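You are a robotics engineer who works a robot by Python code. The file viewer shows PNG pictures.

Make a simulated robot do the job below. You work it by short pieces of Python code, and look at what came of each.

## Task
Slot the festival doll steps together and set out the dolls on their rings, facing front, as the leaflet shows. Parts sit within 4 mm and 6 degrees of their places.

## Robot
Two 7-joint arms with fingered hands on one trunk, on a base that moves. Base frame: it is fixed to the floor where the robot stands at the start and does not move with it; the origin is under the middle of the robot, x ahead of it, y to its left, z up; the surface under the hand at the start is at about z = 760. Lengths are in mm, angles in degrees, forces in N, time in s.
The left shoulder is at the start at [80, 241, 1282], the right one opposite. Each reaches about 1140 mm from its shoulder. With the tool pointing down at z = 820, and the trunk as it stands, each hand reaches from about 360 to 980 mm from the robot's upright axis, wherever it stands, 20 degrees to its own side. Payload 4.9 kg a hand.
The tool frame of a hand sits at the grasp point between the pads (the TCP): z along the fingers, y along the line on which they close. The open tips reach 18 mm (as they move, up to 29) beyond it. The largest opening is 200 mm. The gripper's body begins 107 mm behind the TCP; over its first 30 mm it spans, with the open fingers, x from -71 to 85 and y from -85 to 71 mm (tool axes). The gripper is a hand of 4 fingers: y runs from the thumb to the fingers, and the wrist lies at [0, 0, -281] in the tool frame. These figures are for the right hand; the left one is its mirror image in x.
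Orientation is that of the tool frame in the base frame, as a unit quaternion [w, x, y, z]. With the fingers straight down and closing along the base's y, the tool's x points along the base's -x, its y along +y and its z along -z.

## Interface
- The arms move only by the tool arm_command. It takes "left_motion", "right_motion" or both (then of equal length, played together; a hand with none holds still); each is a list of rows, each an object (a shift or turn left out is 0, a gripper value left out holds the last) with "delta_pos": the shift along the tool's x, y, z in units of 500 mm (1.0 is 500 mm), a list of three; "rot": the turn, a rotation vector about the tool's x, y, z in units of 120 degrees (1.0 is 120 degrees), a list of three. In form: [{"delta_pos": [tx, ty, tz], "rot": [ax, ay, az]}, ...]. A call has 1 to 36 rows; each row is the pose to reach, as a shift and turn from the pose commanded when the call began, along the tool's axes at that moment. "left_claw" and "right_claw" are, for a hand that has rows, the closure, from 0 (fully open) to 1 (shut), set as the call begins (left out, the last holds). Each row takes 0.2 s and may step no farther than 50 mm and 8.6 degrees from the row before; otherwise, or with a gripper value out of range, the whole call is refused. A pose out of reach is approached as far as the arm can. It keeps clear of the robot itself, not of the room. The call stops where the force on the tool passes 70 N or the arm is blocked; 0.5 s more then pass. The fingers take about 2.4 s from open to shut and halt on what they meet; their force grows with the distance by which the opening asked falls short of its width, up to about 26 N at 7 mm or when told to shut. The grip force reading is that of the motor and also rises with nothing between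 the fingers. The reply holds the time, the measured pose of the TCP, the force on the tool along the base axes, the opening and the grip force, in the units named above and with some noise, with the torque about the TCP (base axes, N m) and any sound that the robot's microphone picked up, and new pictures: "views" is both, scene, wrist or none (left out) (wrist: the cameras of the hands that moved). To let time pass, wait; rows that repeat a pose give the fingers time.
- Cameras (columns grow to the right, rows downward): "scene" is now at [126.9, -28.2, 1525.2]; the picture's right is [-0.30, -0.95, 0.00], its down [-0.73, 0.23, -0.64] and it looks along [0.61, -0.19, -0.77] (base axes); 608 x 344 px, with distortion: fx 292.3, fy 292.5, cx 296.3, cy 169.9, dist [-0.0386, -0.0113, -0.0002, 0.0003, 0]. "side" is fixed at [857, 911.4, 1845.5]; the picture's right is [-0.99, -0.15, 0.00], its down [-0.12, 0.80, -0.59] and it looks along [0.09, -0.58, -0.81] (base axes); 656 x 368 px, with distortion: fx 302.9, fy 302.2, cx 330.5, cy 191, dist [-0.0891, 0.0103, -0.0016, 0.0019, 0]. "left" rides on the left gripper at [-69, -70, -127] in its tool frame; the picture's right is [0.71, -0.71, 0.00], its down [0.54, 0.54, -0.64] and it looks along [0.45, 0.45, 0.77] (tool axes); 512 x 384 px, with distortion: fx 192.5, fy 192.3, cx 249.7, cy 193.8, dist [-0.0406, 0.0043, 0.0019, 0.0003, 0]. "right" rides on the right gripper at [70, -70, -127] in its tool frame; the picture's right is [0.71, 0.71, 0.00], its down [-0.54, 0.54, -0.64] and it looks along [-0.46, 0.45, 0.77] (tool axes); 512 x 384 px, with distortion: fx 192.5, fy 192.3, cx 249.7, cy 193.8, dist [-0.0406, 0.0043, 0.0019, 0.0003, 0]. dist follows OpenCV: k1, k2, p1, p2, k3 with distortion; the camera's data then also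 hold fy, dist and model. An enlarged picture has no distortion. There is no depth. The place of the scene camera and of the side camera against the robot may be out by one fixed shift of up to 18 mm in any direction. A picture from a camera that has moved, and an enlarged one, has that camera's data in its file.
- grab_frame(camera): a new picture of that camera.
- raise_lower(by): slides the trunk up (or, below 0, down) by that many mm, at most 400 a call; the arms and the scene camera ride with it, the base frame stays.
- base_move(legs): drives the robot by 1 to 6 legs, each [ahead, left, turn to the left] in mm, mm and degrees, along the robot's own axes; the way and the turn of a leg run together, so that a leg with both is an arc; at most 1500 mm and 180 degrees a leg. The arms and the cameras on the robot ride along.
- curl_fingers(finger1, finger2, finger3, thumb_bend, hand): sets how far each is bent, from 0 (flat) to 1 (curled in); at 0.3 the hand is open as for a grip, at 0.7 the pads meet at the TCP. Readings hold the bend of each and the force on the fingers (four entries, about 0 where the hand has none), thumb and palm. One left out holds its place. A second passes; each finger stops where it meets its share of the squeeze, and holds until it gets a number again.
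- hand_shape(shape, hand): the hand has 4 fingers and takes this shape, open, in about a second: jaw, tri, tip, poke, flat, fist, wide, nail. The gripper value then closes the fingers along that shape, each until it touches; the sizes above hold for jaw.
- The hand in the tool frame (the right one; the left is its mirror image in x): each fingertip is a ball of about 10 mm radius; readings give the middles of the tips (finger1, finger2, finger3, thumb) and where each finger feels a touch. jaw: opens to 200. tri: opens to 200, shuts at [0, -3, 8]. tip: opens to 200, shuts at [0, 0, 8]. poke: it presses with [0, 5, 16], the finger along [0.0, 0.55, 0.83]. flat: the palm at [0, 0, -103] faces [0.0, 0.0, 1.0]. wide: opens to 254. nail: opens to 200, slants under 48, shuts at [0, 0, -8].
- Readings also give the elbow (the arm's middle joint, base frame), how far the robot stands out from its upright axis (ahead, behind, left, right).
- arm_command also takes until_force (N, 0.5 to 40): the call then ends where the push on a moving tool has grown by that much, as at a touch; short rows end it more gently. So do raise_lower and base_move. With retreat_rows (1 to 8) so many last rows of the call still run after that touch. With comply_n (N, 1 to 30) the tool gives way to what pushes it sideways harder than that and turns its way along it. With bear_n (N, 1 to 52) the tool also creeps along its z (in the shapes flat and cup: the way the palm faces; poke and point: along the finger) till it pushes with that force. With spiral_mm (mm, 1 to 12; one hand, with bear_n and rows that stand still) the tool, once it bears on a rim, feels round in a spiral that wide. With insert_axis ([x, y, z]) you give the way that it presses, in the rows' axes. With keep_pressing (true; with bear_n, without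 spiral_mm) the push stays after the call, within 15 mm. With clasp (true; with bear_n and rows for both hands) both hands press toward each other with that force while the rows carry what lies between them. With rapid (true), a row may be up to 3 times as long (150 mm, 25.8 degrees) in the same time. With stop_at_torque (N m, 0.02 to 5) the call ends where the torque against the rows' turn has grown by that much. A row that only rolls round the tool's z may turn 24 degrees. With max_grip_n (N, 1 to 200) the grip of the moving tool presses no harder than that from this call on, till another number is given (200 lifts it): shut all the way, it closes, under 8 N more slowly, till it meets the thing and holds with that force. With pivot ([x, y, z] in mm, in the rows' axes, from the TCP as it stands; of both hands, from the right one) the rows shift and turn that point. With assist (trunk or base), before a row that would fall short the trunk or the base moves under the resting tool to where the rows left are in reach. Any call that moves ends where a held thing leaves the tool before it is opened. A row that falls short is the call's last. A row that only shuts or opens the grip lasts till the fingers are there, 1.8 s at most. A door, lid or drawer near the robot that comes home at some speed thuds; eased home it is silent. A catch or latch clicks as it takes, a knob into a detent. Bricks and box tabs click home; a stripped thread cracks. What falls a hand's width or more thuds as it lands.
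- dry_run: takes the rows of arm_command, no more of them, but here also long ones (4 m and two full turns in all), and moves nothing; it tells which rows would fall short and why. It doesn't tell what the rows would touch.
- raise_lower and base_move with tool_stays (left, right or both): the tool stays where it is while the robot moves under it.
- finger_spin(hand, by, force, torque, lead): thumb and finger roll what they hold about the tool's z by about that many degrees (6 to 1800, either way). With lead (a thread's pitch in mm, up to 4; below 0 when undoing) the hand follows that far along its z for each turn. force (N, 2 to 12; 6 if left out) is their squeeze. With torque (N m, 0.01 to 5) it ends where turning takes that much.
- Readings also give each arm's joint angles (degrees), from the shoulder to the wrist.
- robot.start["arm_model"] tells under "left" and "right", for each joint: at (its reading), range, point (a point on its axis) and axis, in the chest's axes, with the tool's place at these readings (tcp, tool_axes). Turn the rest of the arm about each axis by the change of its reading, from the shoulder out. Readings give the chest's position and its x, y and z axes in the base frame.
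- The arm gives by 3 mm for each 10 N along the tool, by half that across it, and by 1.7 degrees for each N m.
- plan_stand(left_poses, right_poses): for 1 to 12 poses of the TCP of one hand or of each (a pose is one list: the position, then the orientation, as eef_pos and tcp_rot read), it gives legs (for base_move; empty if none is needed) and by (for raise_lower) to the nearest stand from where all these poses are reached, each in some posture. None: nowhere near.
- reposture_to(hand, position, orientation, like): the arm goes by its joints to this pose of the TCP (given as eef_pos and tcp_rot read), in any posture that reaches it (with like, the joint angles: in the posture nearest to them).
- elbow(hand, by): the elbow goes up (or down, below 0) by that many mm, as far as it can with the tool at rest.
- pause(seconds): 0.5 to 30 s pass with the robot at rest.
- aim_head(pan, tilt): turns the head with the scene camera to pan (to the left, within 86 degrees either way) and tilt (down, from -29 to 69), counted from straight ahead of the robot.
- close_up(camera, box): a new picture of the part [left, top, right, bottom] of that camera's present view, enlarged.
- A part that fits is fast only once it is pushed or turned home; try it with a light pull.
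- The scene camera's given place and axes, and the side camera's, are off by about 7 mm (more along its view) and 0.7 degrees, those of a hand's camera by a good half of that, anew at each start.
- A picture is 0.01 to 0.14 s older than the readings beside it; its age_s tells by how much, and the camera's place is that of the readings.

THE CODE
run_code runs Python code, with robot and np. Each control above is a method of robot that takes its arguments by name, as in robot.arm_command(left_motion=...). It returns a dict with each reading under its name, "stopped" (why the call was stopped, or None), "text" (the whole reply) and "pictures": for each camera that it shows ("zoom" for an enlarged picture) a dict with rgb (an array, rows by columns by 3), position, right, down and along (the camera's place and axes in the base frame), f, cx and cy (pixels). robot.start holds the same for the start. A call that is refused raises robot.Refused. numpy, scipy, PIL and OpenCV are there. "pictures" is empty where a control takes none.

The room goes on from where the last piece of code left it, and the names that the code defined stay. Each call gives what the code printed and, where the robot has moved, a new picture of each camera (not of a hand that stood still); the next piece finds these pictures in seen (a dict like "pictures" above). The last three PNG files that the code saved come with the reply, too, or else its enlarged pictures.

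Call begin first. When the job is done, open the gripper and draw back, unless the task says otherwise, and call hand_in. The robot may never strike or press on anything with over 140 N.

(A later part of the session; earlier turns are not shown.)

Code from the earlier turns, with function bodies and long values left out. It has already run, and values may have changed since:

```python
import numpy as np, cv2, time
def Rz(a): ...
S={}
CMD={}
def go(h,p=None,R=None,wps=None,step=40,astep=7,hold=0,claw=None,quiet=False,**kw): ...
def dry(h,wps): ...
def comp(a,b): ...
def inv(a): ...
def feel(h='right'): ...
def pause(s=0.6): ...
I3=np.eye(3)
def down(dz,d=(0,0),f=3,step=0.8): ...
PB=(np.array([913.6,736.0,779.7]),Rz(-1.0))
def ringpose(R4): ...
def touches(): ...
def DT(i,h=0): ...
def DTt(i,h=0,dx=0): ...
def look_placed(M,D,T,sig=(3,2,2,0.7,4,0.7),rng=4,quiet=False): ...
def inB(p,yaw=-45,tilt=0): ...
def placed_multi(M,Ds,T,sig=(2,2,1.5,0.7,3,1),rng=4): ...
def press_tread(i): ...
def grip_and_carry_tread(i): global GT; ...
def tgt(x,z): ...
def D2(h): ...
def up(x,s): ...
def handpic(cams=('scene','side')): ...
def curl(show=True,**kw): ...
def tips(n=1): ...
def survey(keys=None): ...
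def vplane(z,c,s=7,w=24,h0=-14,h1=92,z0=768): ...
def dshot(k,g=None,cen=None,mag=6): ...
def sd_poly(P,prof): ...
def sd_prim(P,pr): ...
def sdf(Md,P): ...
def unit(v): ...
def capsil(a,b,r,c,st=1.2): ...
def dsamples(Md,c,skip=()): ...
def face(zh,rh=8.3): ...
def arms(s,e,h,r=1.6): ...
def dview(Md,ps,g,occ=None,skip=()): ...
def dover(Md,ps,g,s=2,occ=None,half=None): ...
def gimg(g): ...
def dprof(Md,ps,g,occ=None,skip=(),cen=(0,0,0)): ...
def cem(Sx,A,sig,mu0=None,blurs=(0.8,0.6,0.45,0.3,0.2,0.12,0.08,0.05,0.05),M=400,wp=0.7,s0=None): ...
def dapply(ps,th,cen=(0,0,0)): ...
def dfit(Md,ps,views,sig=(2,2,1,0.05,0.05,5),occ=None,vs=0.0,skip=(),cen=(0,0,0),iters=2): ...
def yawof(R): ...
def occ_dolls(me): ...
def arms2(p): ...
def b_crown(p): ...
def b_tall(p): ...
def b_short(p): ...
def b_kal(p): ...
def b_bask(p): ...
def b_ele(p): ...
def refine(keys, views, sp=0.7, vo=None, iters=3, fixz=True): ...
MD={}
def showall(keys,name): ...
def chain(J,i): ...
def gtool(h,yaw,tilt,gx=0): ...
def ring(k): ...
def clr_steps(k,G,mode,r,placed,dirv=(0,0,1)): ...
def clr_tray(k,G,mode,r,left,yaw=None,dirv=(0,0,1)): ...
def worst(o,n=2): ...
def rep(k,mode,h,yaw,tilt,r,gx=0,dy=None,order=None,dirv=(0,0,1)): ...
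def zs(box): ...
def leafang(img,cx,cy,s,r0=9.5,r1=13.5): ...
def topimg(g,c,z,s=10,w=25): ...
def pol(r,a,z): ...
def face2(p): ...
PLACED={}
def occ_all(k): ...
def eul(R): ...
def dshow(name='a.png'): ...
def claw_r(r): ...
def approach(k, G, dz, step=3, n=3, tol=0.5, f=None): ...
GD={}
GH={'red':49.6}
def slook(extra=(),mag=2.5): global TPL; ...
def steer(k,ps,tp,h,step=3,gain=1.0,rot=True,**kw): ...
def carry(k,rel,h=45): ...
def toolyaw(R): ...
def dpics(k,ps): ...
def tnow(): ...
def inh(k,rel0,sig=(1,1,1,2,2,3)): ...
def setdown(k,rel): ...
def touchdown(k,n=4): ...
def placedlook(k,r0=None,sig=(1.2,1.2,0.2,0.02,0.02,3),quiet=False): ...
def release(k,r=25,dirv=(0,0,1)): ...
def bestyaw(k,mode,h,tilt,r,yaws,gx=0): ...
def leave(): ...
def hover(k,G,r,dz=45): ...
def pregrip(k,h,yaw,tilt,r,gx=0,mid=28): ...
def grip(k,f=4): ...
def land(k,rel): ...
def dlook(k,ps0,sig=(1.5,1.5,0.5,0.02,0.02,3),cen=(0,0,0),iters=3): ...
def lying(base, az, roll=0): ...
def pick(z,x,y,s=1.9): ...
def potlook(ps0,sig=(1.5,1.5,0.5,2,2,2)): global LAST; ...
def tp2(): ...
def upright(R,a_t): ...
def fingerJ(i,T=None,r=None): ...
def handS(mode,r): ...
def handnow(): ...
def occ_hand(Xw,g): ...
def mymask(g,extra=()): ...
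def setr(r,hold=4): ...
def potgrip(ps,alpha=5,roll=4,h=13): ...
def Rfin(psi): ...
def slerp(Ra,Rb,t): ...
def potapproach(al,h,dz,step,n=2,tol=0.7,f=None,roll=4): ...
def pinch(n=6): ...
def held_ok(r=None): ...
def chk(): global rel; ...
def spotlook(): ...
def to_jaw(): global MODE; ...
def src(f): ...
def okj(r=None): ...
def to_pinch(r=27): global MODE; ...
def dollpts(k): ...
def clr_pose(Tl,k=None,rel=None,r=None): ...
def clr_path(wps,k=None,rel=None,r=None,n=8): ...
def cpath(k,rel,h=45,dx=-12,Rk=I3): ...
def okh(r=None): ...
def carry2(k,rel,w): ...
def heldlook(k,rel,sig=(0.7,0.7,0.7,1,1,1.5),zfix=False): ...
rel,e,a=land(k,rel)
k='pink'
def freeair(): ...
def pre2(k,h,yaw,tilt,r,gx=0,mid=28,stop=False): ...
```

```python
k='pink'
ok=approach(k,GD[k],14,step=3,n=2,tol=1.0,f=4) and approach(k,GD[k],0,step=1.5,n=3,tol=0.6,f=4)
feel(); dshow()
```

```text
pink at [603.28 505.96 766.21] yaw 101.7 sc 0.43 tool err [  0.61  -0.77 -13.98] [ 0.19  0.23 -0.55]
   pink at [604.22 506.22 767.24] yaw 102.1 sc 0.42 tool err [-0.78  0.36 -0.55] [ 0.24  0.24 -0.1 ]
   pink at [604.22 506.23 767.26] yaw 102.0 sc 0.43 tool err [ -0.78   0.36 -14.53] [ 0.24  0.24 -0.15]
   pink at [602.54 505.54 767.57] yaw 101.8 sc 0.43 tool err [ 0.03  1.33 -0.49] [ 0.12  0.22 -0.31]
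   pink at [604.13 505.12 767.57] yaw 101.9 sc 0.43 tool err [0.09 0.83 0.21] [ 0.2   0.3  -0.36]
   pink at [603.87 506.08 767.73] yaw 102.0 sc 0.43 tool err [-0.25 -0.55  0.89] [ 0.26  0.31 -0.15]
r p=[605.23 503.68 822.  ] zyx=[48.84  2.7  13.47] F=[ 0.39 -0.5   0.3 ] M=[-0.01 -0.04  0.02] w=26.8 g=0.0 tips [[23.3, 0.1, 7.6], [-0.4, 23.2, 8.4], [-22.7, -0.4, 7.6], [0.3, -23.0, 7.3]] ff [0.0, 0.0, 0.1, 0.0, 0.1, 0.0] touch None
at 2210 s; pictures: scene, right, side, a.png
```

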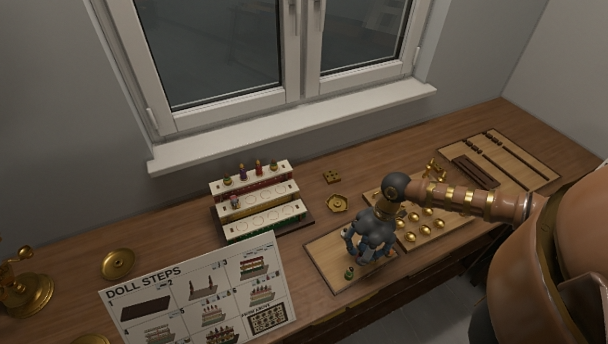

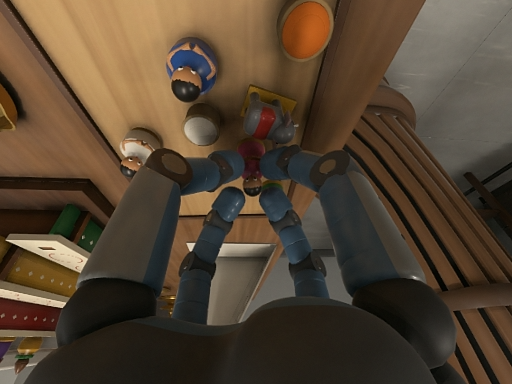

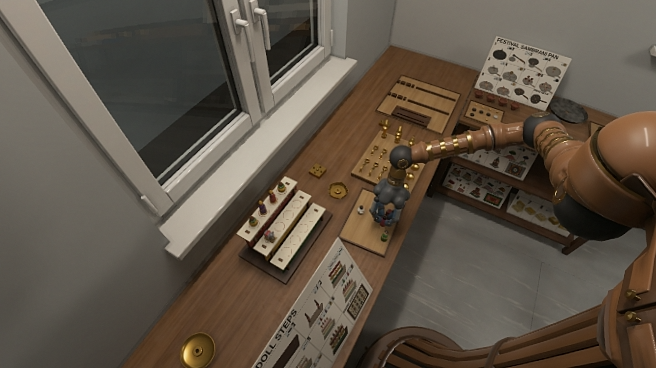

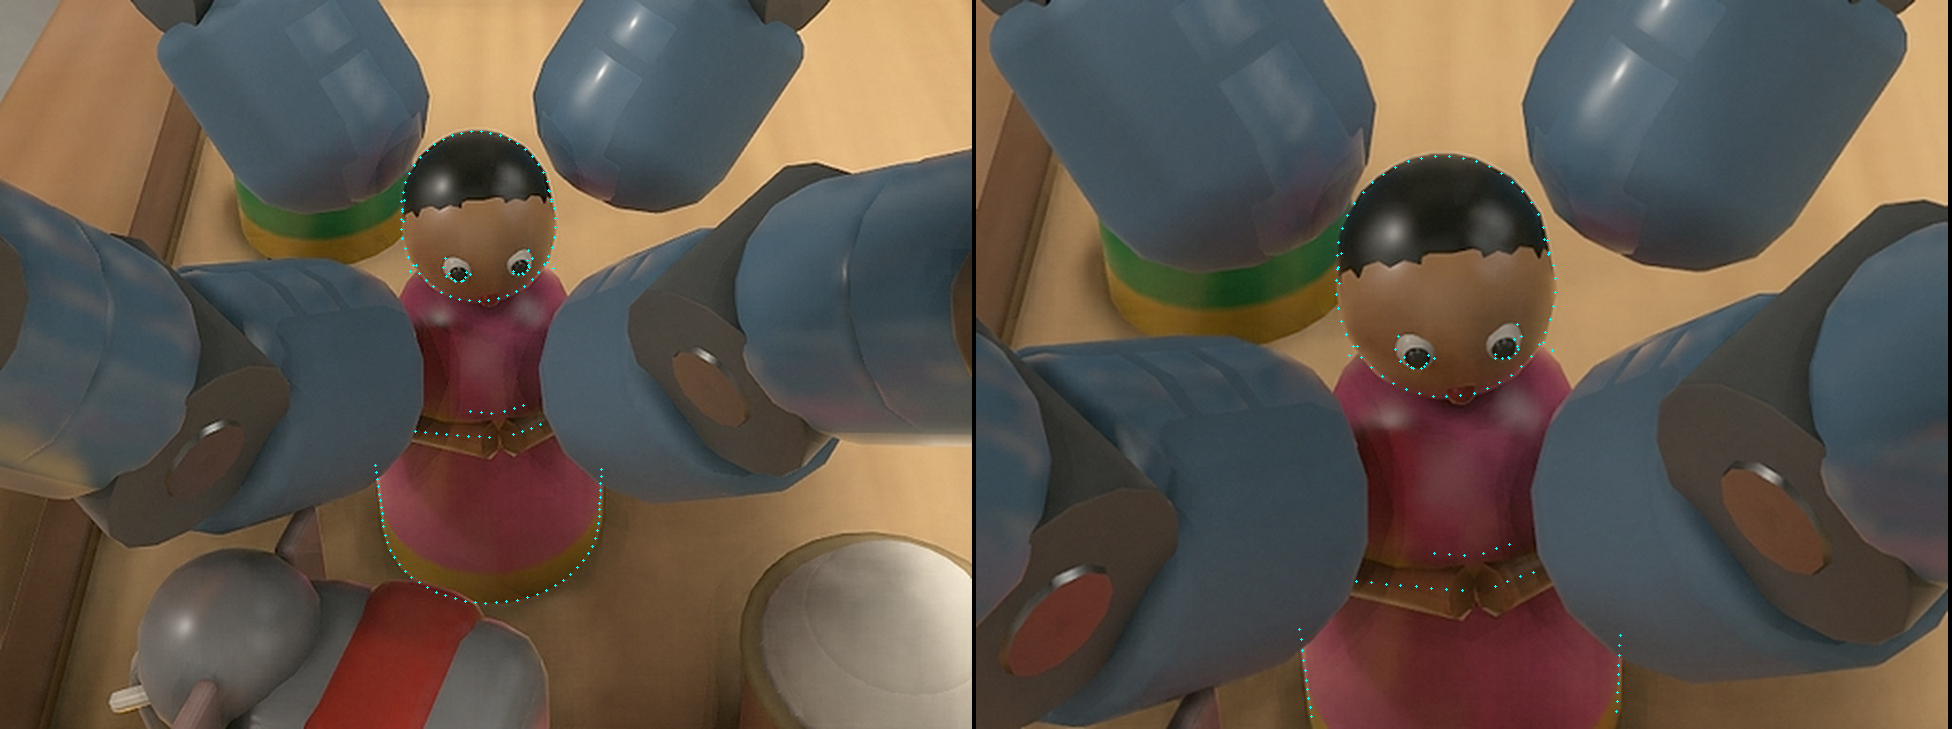

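```python
rel=grip(k); feel(); pause(3); rel,ps,tool=inh(k,rel,sig=(0.7,0.7,0.7,1.5,1.5,1.5)); dshow('b.png')
w=cpath(k,rel,35)
```

```text
r p=[605.23 503.68 821.9 ] zyx=[48.84  2.7  13.47] F=[-0.48  0.15  1.2 ] M=[-0.    0.03  0.  ] w=13.1 g=3.8 tips [[16.0, -0.4, 8.7], [0.0, 16.0, 7.8], [-16.1, 0.4, 7.9], [-0.7, -15.8, 8.3]] ff [3.5, 4.3, 3.3, 0.1, 4.5, 0.0] touch [[9.1, -0.2, 8.4], [0.5, 8.2, 7.1], [-7.8, 0.2, 6.9], [-0.6, -9.0, 6.9]]
   in hand: grip point [ 0.13 -0.12  6.19] doll rpy [  0.69  -0.03 102.21] base z 781.6 sc 0.31
   in hand: grip point [ 0.12 -0.2   6.22] doll rpy [  0.76  -0.14 102.01] base z 781.5 sc 0.30
r p=[604.49 504.26 835.4 ] zyx=[48.84  2.7  13.47] F=[-0.58  0.43  0.4 ] M=[0.01 0.01 0.04] w=12.9 g=3.8 tips [[16.0, -0.4, 8.7], [0.1, 16.1, 9.7], [-16.1, 0.4, 7.9], [-0.7, -15.8, 8.3]] ff [3.6, 3.6, 3.4, 0.1, 4.3, 0.0] touch [[10.0, -0.6, 7.3], [0.4, 7.4, 7.7], [-8.1, -0.4, 7.0], [0.2, -8.5, 6.9]]
   in hand: grip point [ 0.02 -0.19  6.16] doll rpy [  1.41  -0.85 102.02] base z 781.5 sc 0.31
path clearance steps 17.3 purple 24.7 eleA 26.2 red 31.3
at 2220 s; pictures: scene, right, side, b.png
```

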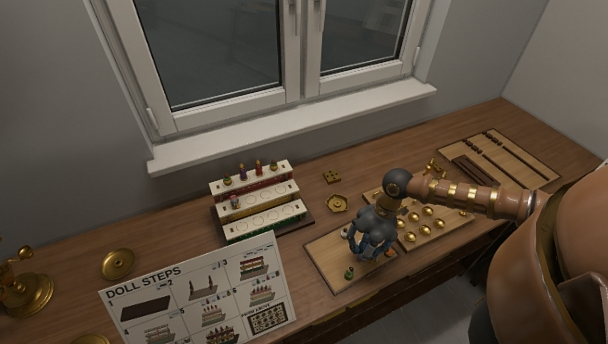

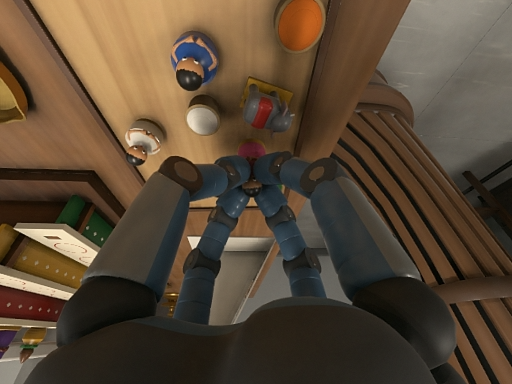

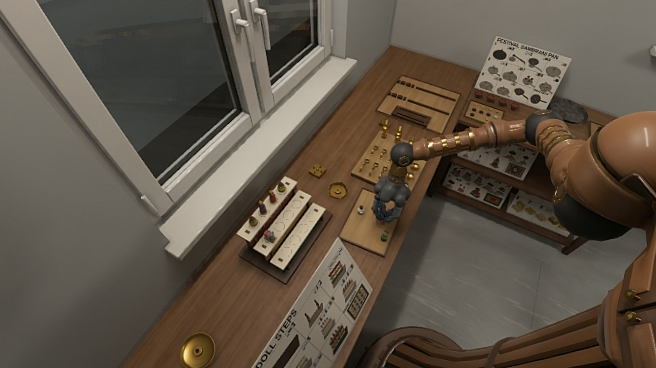

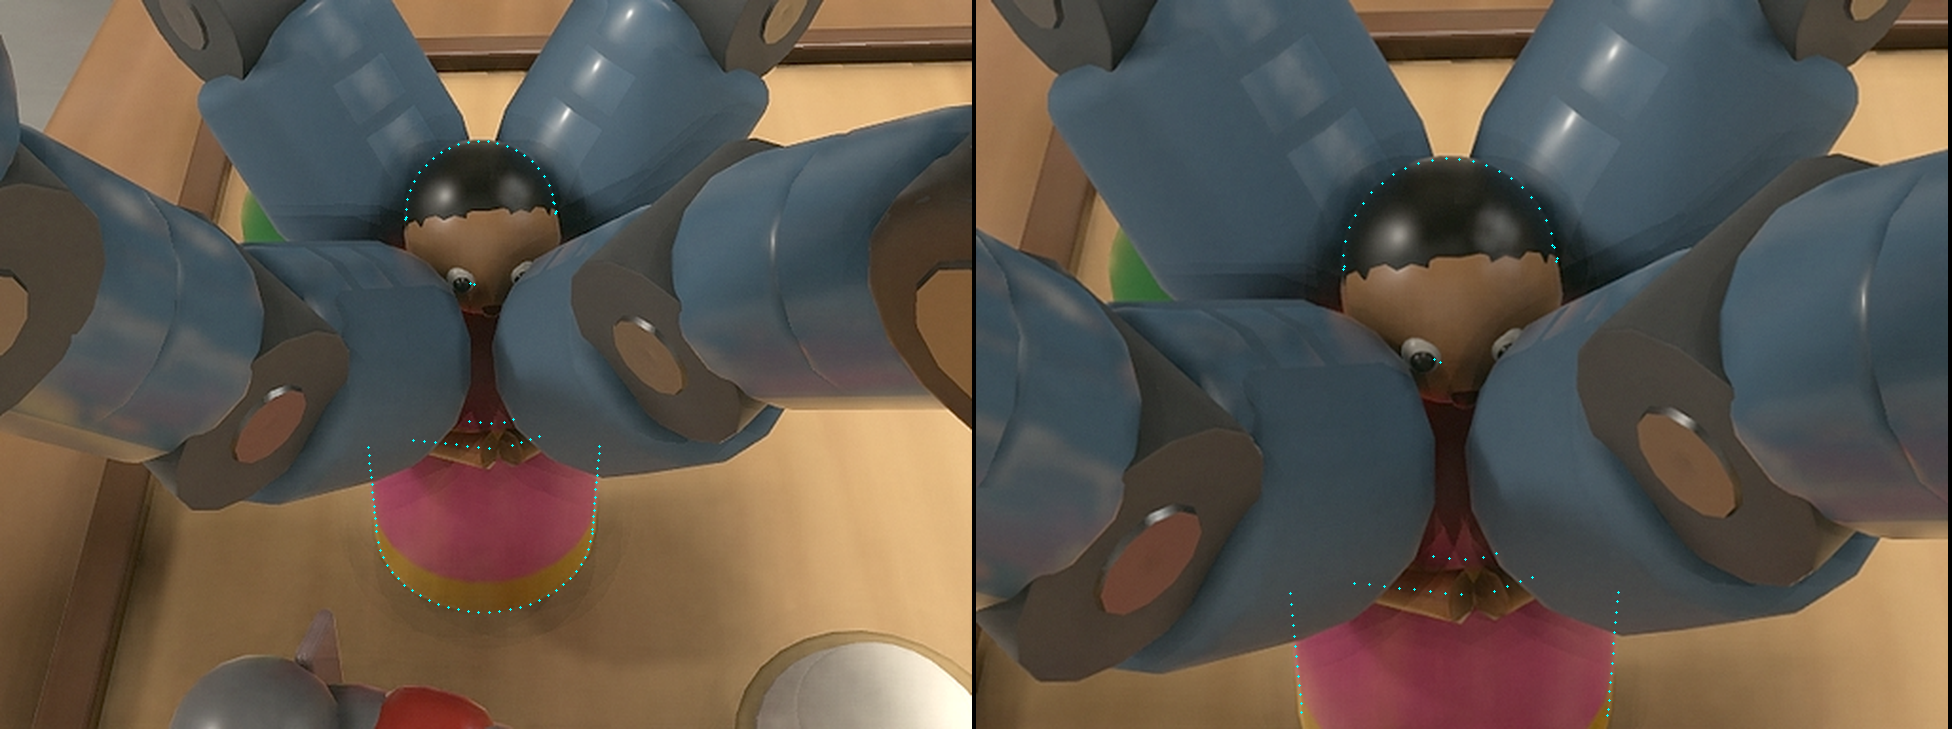

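```python
print(dry('right',w))
carry2(k,rel,w)
rel,ps,tp,e,a=heldlook(k,rel); feel(); dshow()
T=comp(comp(PB,(ring(k),I3)),inv(rel)); o=clr_pose(T); print(worst(o,4))
```

```text
every row is in reach
right fingertips at the last pose, as now bent (base frame): [[1115.0, 421.0, 951.0], [1135.0, 410.0, 955.0], [1124.0, 391.0, 956.0], [1105.0, 401.0, 951.0]]
elbow [573.0, 201.8, 1214.3] joints [58.0, 60.1, -85.8, 94.8, 51.7, -86.2, -2.6]
r p=[911.52 765.31 961.1 ] zyx=[-53.62 -12.59  -2.01] F=[0.15 0.16 0.  ] M=[ 0.01 -0.01  0.01] w=12.6 g=4.3
elbow [686.1, 261.7, 1208.9] joints [39.5, 59.2, -83.9, 93.1, 48.3, -90.0, 12.9]
   in hand: grip point [ 0.08 -0.32  6.66] doll rpy [-1.01 -1.27 -0.79] base z 908.6 sc 0.29
   vs ring [-1.37 -0.17 30.61] rpy [-1.07 -1.37  0.22] | steps [914.37 735.72 779.92] inl 0.94 n 1742
r p=[911.52 765.31 961.1 ] zyx=[-53.62 -12.59  -2.01] F=[0.15 0.16 0.  ] M=[ 0.01 -0.01  0.01] w=12.6 g=4.3 tips [[15.5, 0.1, 9.3], [0.1, 16.1, 9.7], [-15.7, -0.2, 8.1], [-0.7, -15.8, 8.3]] ff [3.7, 4.1, 3.1, 0.0, 4.6, 0.0] touch [[8.8, 0.8, 7.5], [0.4, 8.3, 7.6], [-9.4, -0.5, 7.5], [0.1, -8.9, 7.0]]
steps 8.4 kalB 17.1 red 17.1 eleA 18.0
at 2240 s; pictures: scene, right, side, a.png
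```

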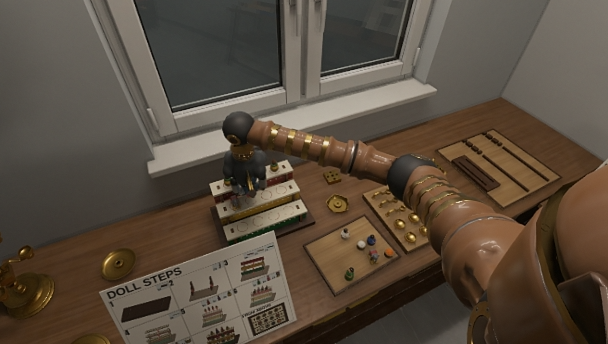

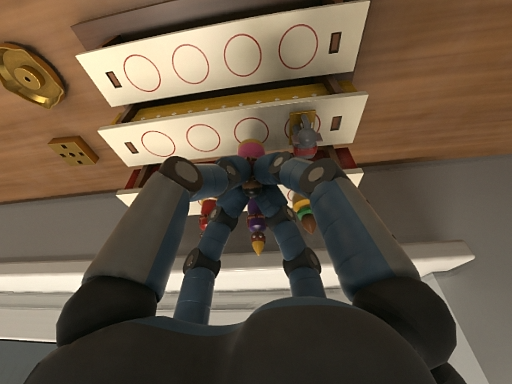

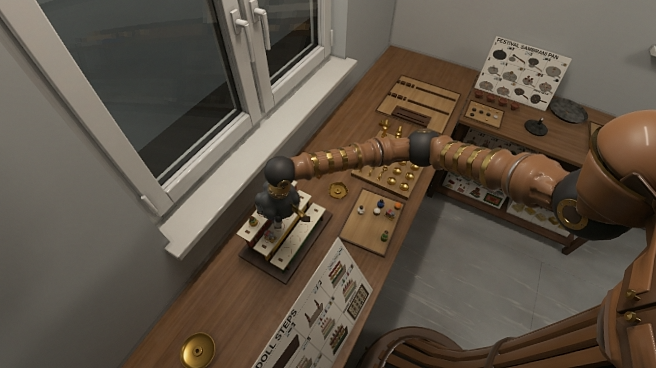

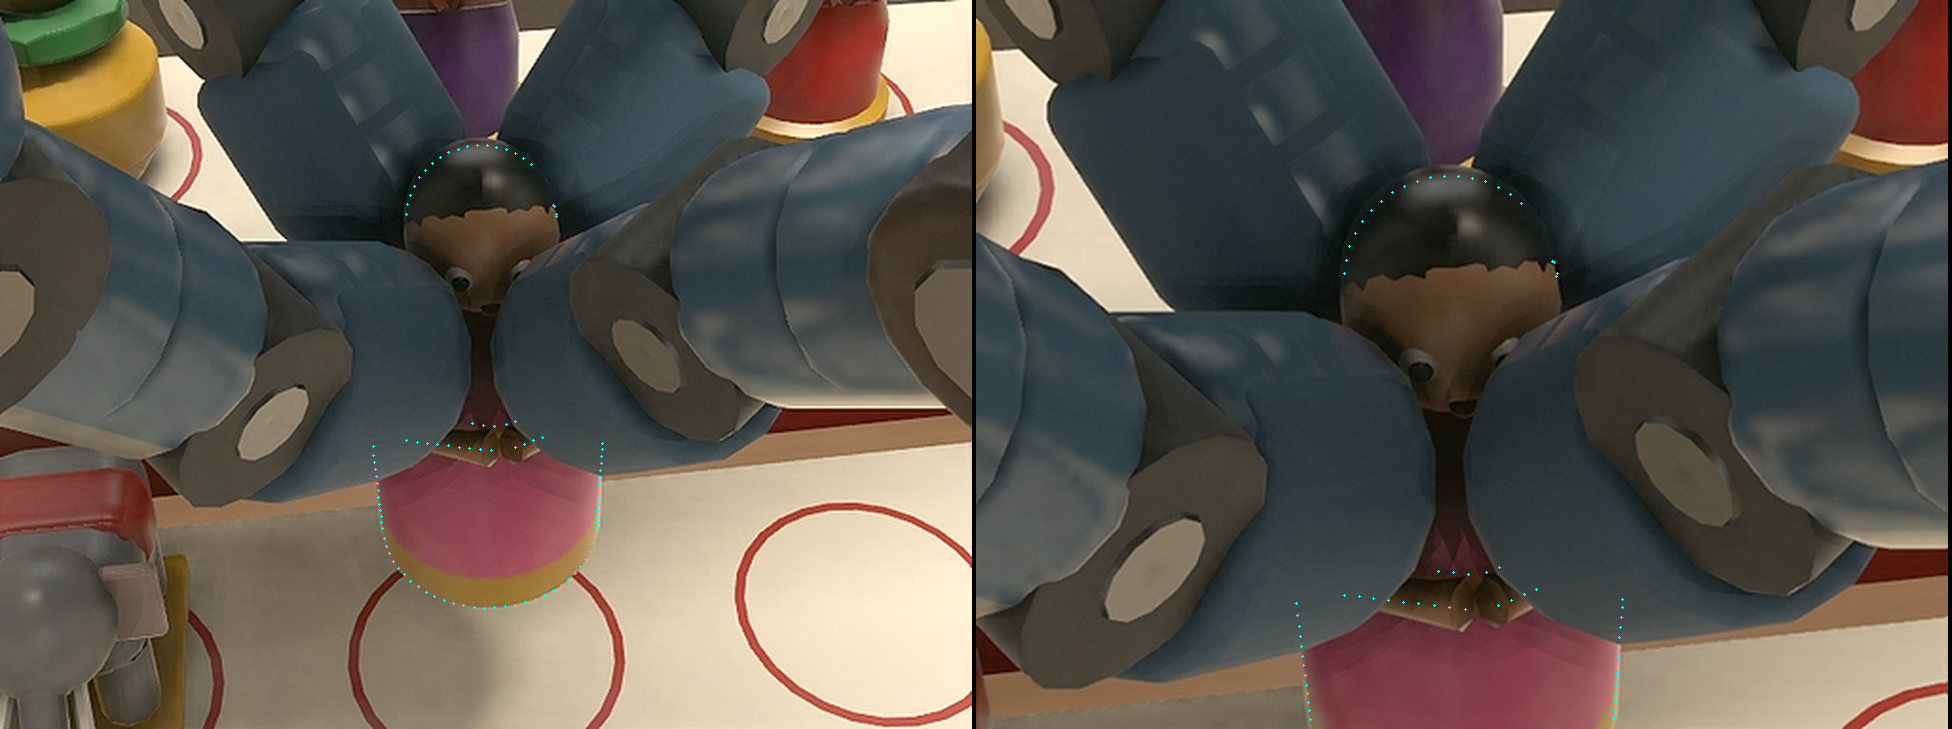

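```python
rel,e,a=land(k,rel); dshow()
```

```text
in hand: grip point [ 0.15 -0.33  6.66] doll rpy [-1.08 -1.53 -0.71] base z 908.6 sc 0.31
   vs ring [-1.21 -0.17 30.62] rpy [-1.13 -1.63  0.3 ] | steps [914.36 735.71 779.91] inl 0.94 n 1745
   in hand: grip point [ 0.34 -0.38  6.3 ] doll rpy [ 0.41  0.75 -1.22] base z 891.3 sc 0.33
   vs ring [-0.8  -0.8  13.68] rpy [ 0.42  0.62 -0.21] | steps [914.85 736.01 779.57] inl 0.95 n 1646
   in hand: grip point [ 0.31 -0.25  5.88] doll rpy [ 0.64  0.75 -1.42] base z 881.8 sc 0.33
   vs ring [0.45 1.08 4.63] rpy [ 0.48  0.63 -0.38] | steps [913.79 736.55 779.1 ] inl 0.96 n 1634
STOPPED: stopped in row 14 (right hand): the force on the tool changed by as much as was asked; the commanded pose now lies on the row's line, as far along as the tool got
r p=[913.83 763.07 931.1 ] zyx=[-53.97 -11.06  -0.74] F=[ 0.18 -0.79 -0.5 ] M=[ 0.   -0.04  0.03] w=12.8 g=4.3
   in hand: grip point [ 0.11 -0.15  5.18] doll rpy [ 0.34  1.2  -1.07] base z 877.8 sc 0.33
   (raw [-0.55 -0.21  0.49] )
   vs ring [-0.11 -0.27 -0.  ] rpy [ 0.25  1.   -0.14] | steps [913.28 736.62 779.24] inl 0.95 n 1640
r p=[913.83 763.07 931.1 ] zyx=[-53.97 -11.06  -0.74] F=[ 0.18 -0.79 -0.5 ] M=[ 0.   -0.04  0.03] w=12.8 g=4.3 tips [[16.3, 0.0, 7.9], [0.1, 16.1, 9.7], [-16.3, -0.3, 7.9], [-0.7, -15.8, 8.3]] ff [3.8, 4.3, 3.2, 0.1, 4.3, 0.1] touch [[8.4, 0.5, 8.0], [-0.8, 7.6, 8.1], [-8.9, -0.5, 6.7], [0.0, -8.8, 7.0]]
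r p=[914.39 763.27 929.4 ] zyx=[-53.97 -11.06  -0.74] F=[0.31 0.32 2.3 ] M=[ 0.06 -0.01  0.  ] w=12.7 g=3.6
   mean F [0.1, 0.76, 2.27]
   in hand: grip point [0.09 0.14 4.8 ] doll rpy [ 0.71  0.8  -0.78] base z 877.4 sc 0.34
   (raw [ 0.67 -0.85  0.05] )
   vs ring [ 0.72 -0.86  0.  ] rpy [0.58 0.61 0.24] | steps [913.28 735.07 779.26] inl 0.95 n 1649
at 2251 s; pictures: scene, right, side, a.png
```

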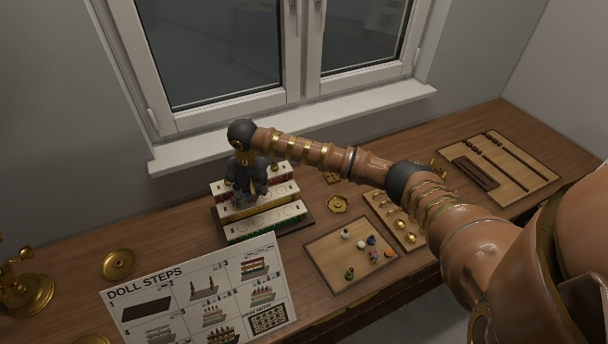

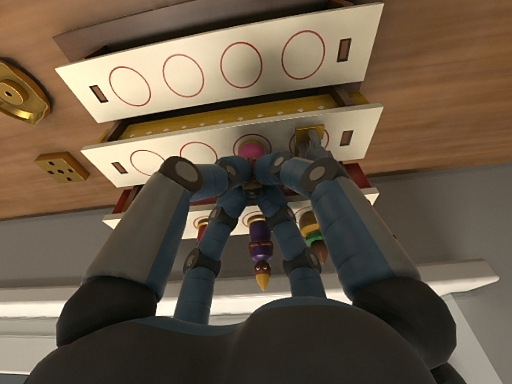

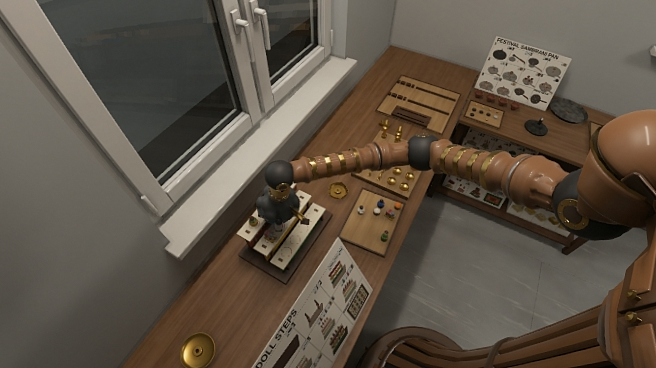

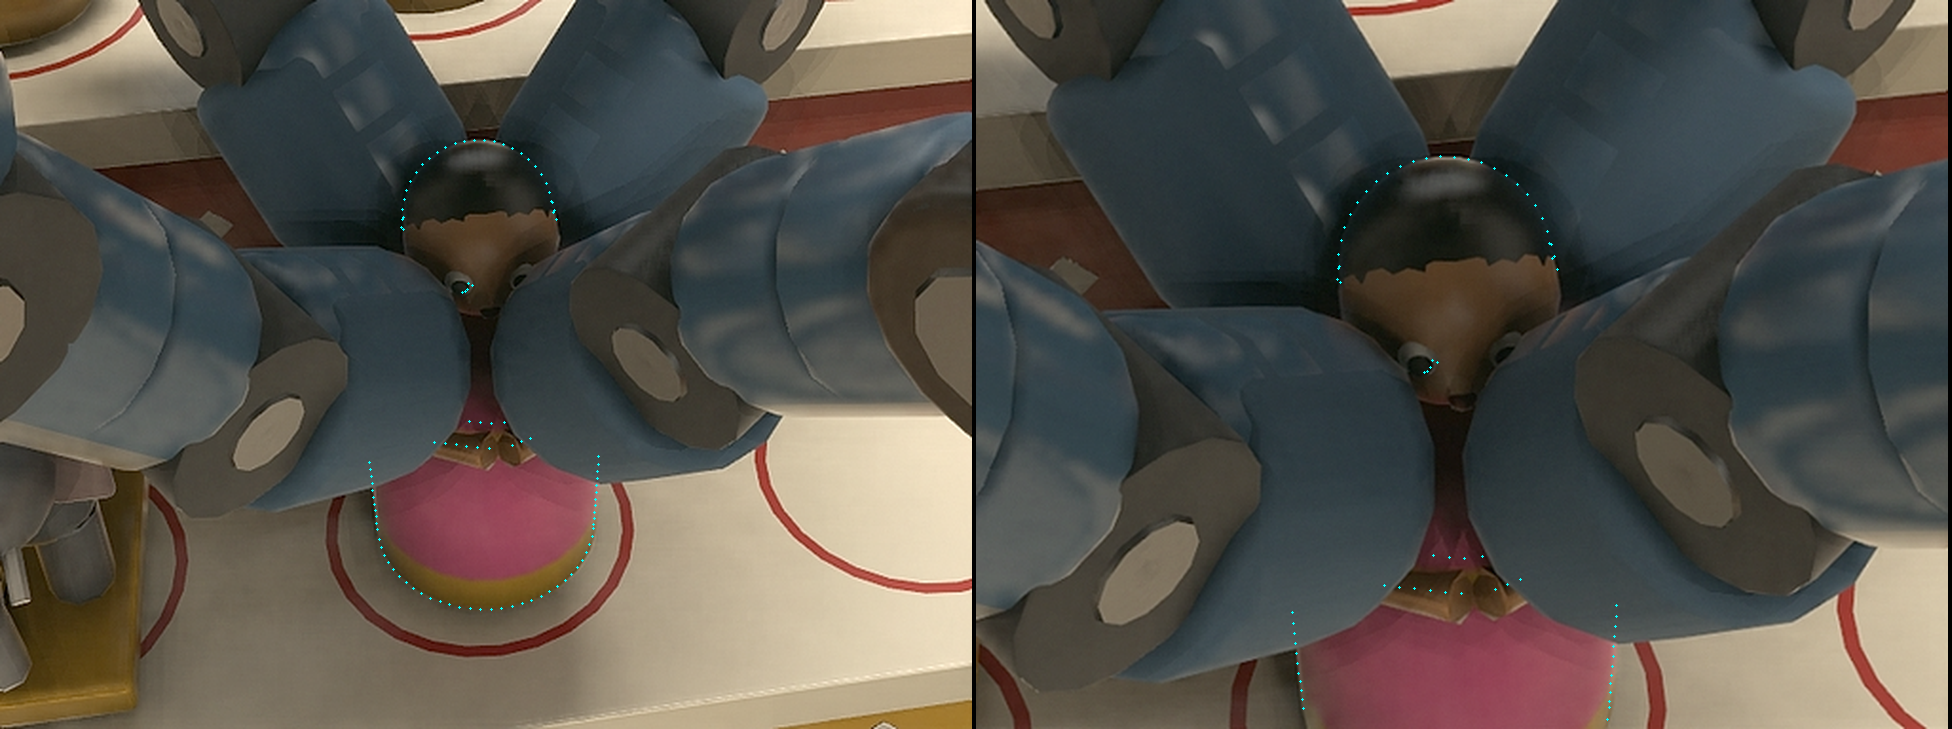

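```python
PLACED[k]=(ring(k)+e,Rz(0.2))
release(k,r=24)
```

```text
r p=[914.28 763.87 928.9 ] zyx=[-53.97 -11.06  -0.74] F=[-0.17  0.47  0.3 ] M=[-0.    0.01  0.05] w=28.3 g=0.1 tips [[22.3, -1.0, 7.4], [0.8, 23.7, 8.6], [-23.2, -0.3, 8.1], [0.2, -23.9, 8.3]] ff [0.0, 0.0, 0.1, 0.0, 0.0, 0.1] touch None
PLACED pink off ring [ 1.07 -1.94] (dz 0.1) yaw -1.7 sc 0.46 inl 0.96
PLACED pink off ring [ 1.09 -1.94] (dz 0.0) yaw -1.6 sc 0.47 inl 0.93
at 2259 s; pictures: scene, right, side, b.png, a.png
```

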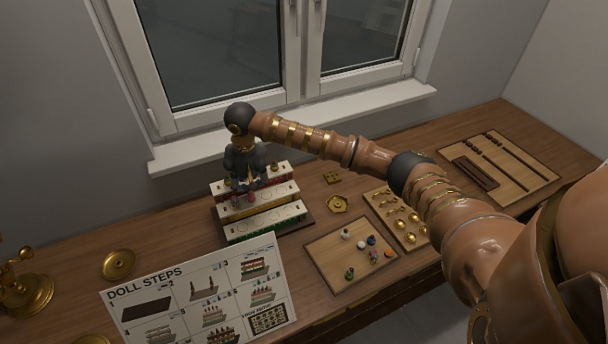

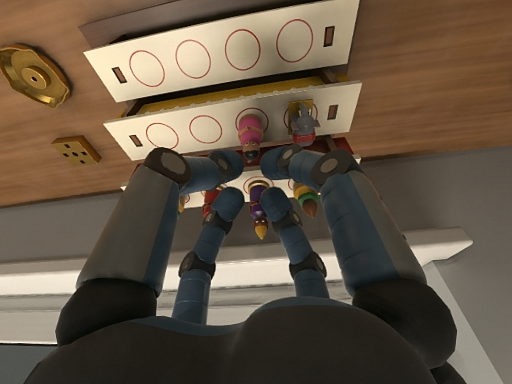

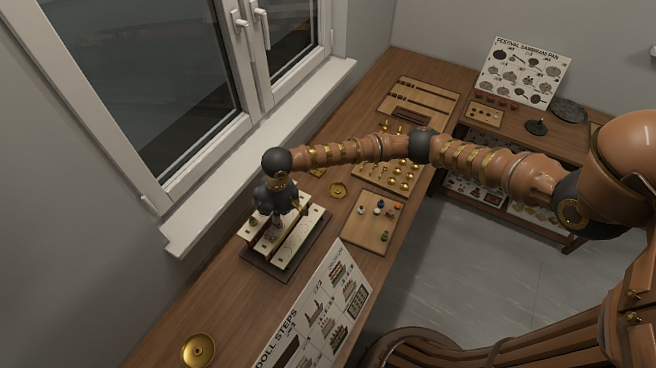

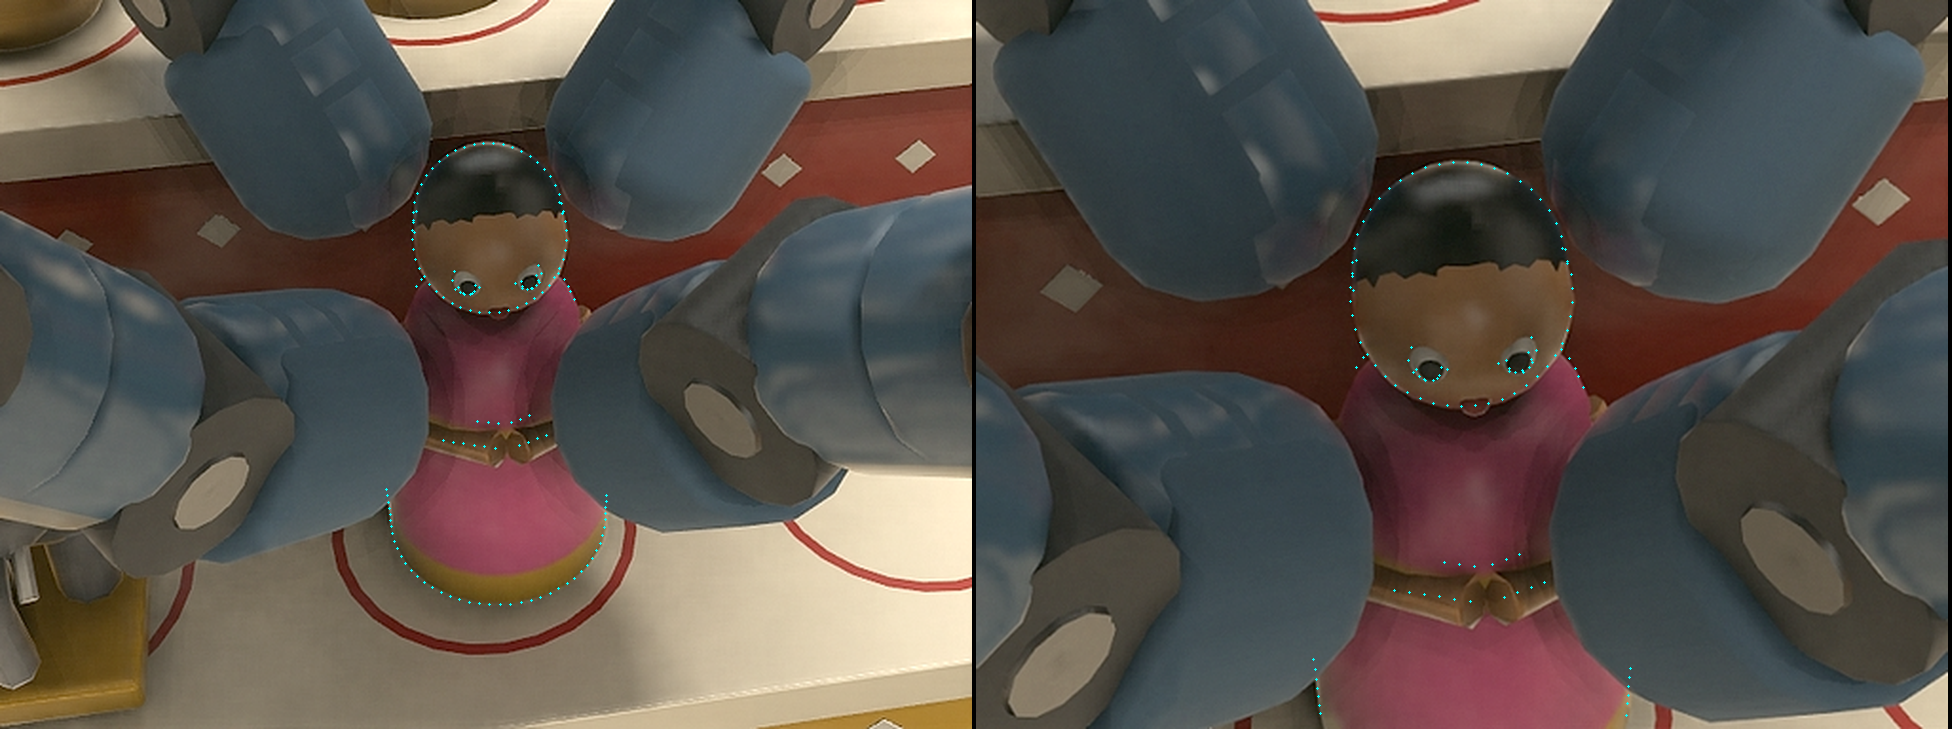

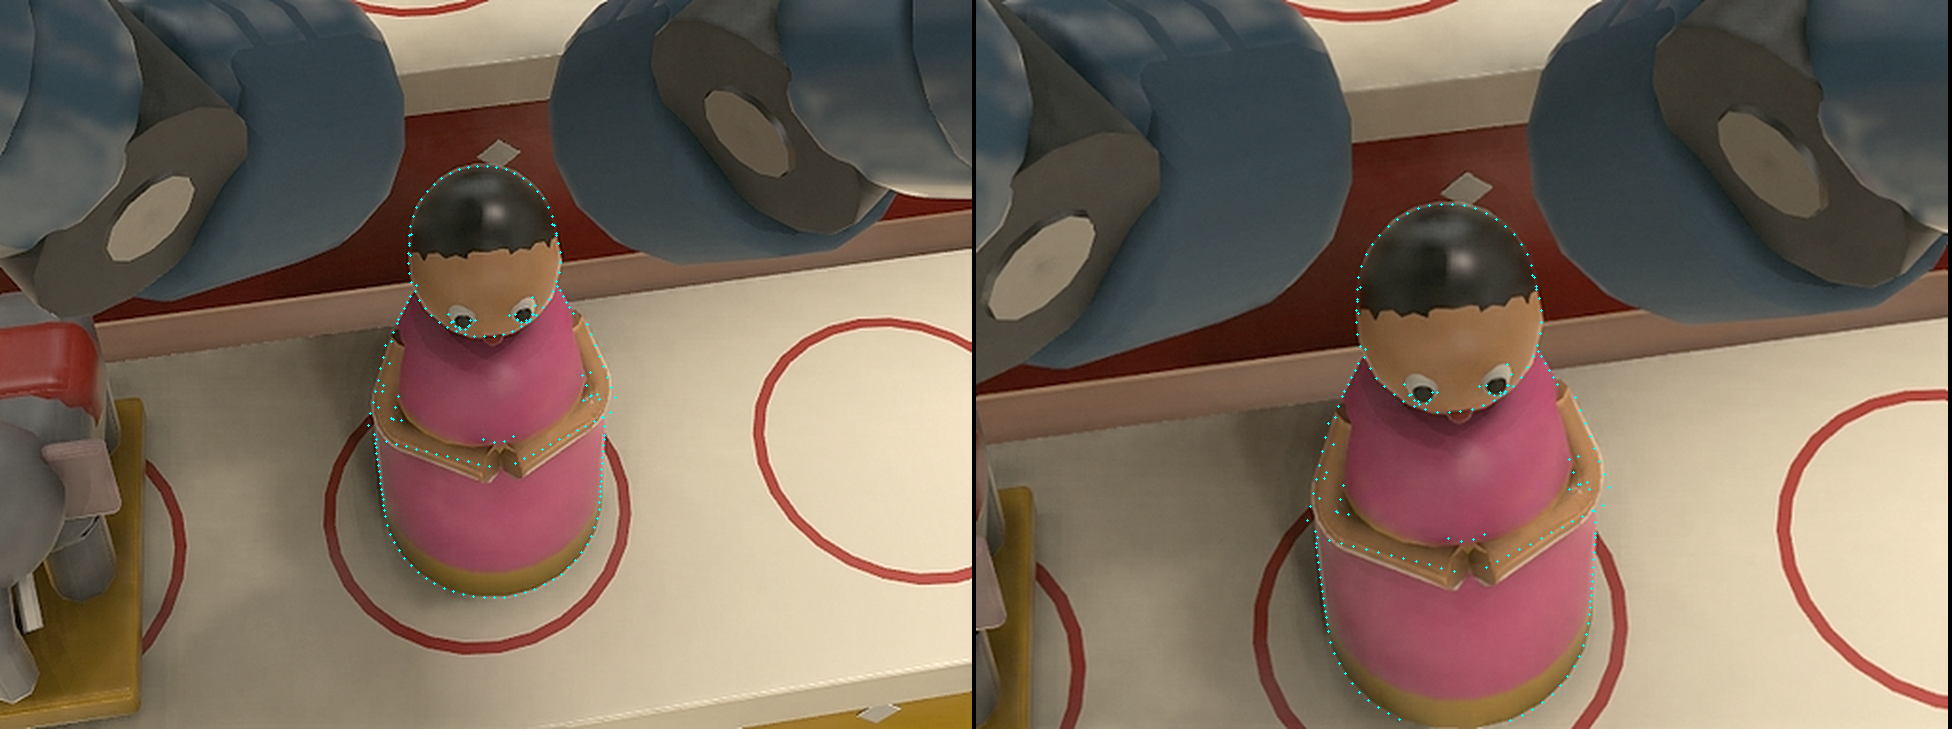

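```python
def regrip(k,h,mid=14):
    # take a placed doll again with the grip it was brought with
    ok=approach(k,GD[k],mid,step=3,n=2,tol=1.0,f=4) and approach(k,GD[k],0,step=1.5,n=3,tol=0.7,f=4); assert ok
    rel=comp(inv(LAST[3]['tool']),LAST[1])
    r=go('right',claw=1.0,hold=8,max_grip_n=4,quiet=True); pause(1); feel(); okj(r)
    r=go('right',CMD['right'][0]+[0,0,h],step=1,hold=1,quiet=True); okj(r)
    rel,ps,tool=inh(k,(rel[0]+[0.2,0.3,-0.5],rel[1]),sig=(1.0,1.0,1.0,1.5,1.5,1.5)); return rel
def land2(k,rel,tol=1.0,n=4):
    rel,ps,tp,e,a=heldlook(k,rel)
    for it in range(n):
        if it or e[2]<2: 
            p,R=CMD['right']; go('right',p+[0,0,3],R,step=1,hold=1,quiet=True); rel,ps,tp,e,a=heldlook(k,rel)
        if np.abs(a).max()>1.5 and e[2]>2:
            steer(k,ps,tp,4,step=1); rel,ps,tp,e,a=heldlook(k,rel)
        r=down(e[2]+1.0,d=-0.7*e[:2],f=2.5,step=0.5); pause(1)
        if (S.get('right_mean force') or [0,0,0])[2]<0.7: touchdown(k,3)
        rel,ps,tp,e,a=heldlook(k,rel,zfix=True)
        eh=e[:2]+np.radians([a[1],-a[0]])*GH[k]
        print('  base',e[:2],'head',eh)
        if np.hypot(*(0.5*(e[:2]+eh)))<tol: break
    return rel,e,a
del PLACED[k]
rel=regrip(k,5); rel,e,a=land2(k,rel); dshow()
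```

```text
pink at [914.95 762.22 877.62] yaw -2.2 sc 0.47 tool err [ -1.66   0.59 -31.68] [ 0.26 -2.92 -1.14]
   pink at [914.7  763.02 877.79] yaw -2.2 sc 0.44 tool err [-0.71 -1.3   0.55] [ 0.21 -0.37 -0.33]
   pink at [916.35 762.52 877.88] yaw -1.7 sc 0.43 tool err [ 0.39 -0.14 -0.89] [ 0.12 -0.29  0.13]
   pink at [916.37 762.52 877.82] yaw -1.7 sc 0.43 tool err [  0.41  -0.14 -14.95] [ 0.12 -0.29  0.23]
   pink at [915.9 763.6 877.7] yaw -2.6 sc 0.46 tool err [ 0.24 -0.44  0.44] [ 0.12 -0.3  -0.8 ]
r p=[913.38 763.12 931.5 ] zyx=[-54.92 -13.79  -0.6 ] F=[-0.53 -0.3   0.7 ] M=[ 0.02 -0.02  0.  ] w=12.5 g=3.9 tips [[14.7, 0.2, 8.4], [0.5, 15.9, 8.0], [-16.5, 0.4, 8.1], [-0.1, -16.0, 7.9]] ff [3.0, 4.0, 3.3, 0.0, 4.0, 0.0] touch [[7.7, 0.4, 8.3], [-0.2, 8.9, 8.6], [-8.8, 0.9, 7.6], [-0.3, -7.8, 7.8]]
   in hand: grip point [0.12 0.08 6.62] doll rpy [-0.39  0.07 -2.51] base z 882.9 sc 0.34
   in hand: grip point [0.21 0.   6.45] doll rpy [-0.45 -0.1  -2.55] base z 883.0 sc 0.34
   vs ring [-0.1  -1.65  5.71] rpy [-0.48 -0.09 -1.57] | steps [913.56 734.5  779.31] inl 0.94 n 1676
   in hand: grip point [ 0.28 -0.12  6.37] doll rpy [ 0.01 -0.4  -1.73] base z 882.2 sc 0.33
   vs ring [-0.29  0.06  4.64] rpy [-0.04 -0.48 -0.65] | steps [913.72 734.24 779.57] inl 0.90 n 1713
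STOPPED: stopped in row 12 (right hand): the force on the tool changed by as much as was asked; the commanded pose now lies on the row's line, as far along as the tool got
r p=[915.1  765.12 931.3 ] zyx=[-53.36 -13.7    0.09] F=[-0.61  0.2   1.  ] M=[ 0.   -0.01  0.02] w=14.1 g=4.1
STOPPED: stopped in row 3 (right hand): the force on the tool changed by as much as was asked; the commanded pose now lies on the row's line, as far along as the tool got
r p=[912.99 763.61 932.5 ] zyx=[-53.36 -13.7    0.09] F=[ 0.74 -0.58  3.3 ] M=[-0.02 -0.01  0.  ] w=13.2 g=3.6
   mean F [0.4, -0.19, 2.26]
   in hand: grip point [0.22 0.04 5.99] doll rpy [ 0.53 -0.35 -1.17] base z 877.7 sc 0.32
   (raw [-0.49 -0.21  0.37] )
   vs ring [-0.12 -0.24  0.  ] rpy [ 0.47 -0.48 -0.16] | steps [913.89 735.67 779.3 ] inl 0.89 n 1709
  base [-0.12 -0.24] head [-0.52 -0.63]
at 2281 s; pictures: scene, right, side, a.png
```

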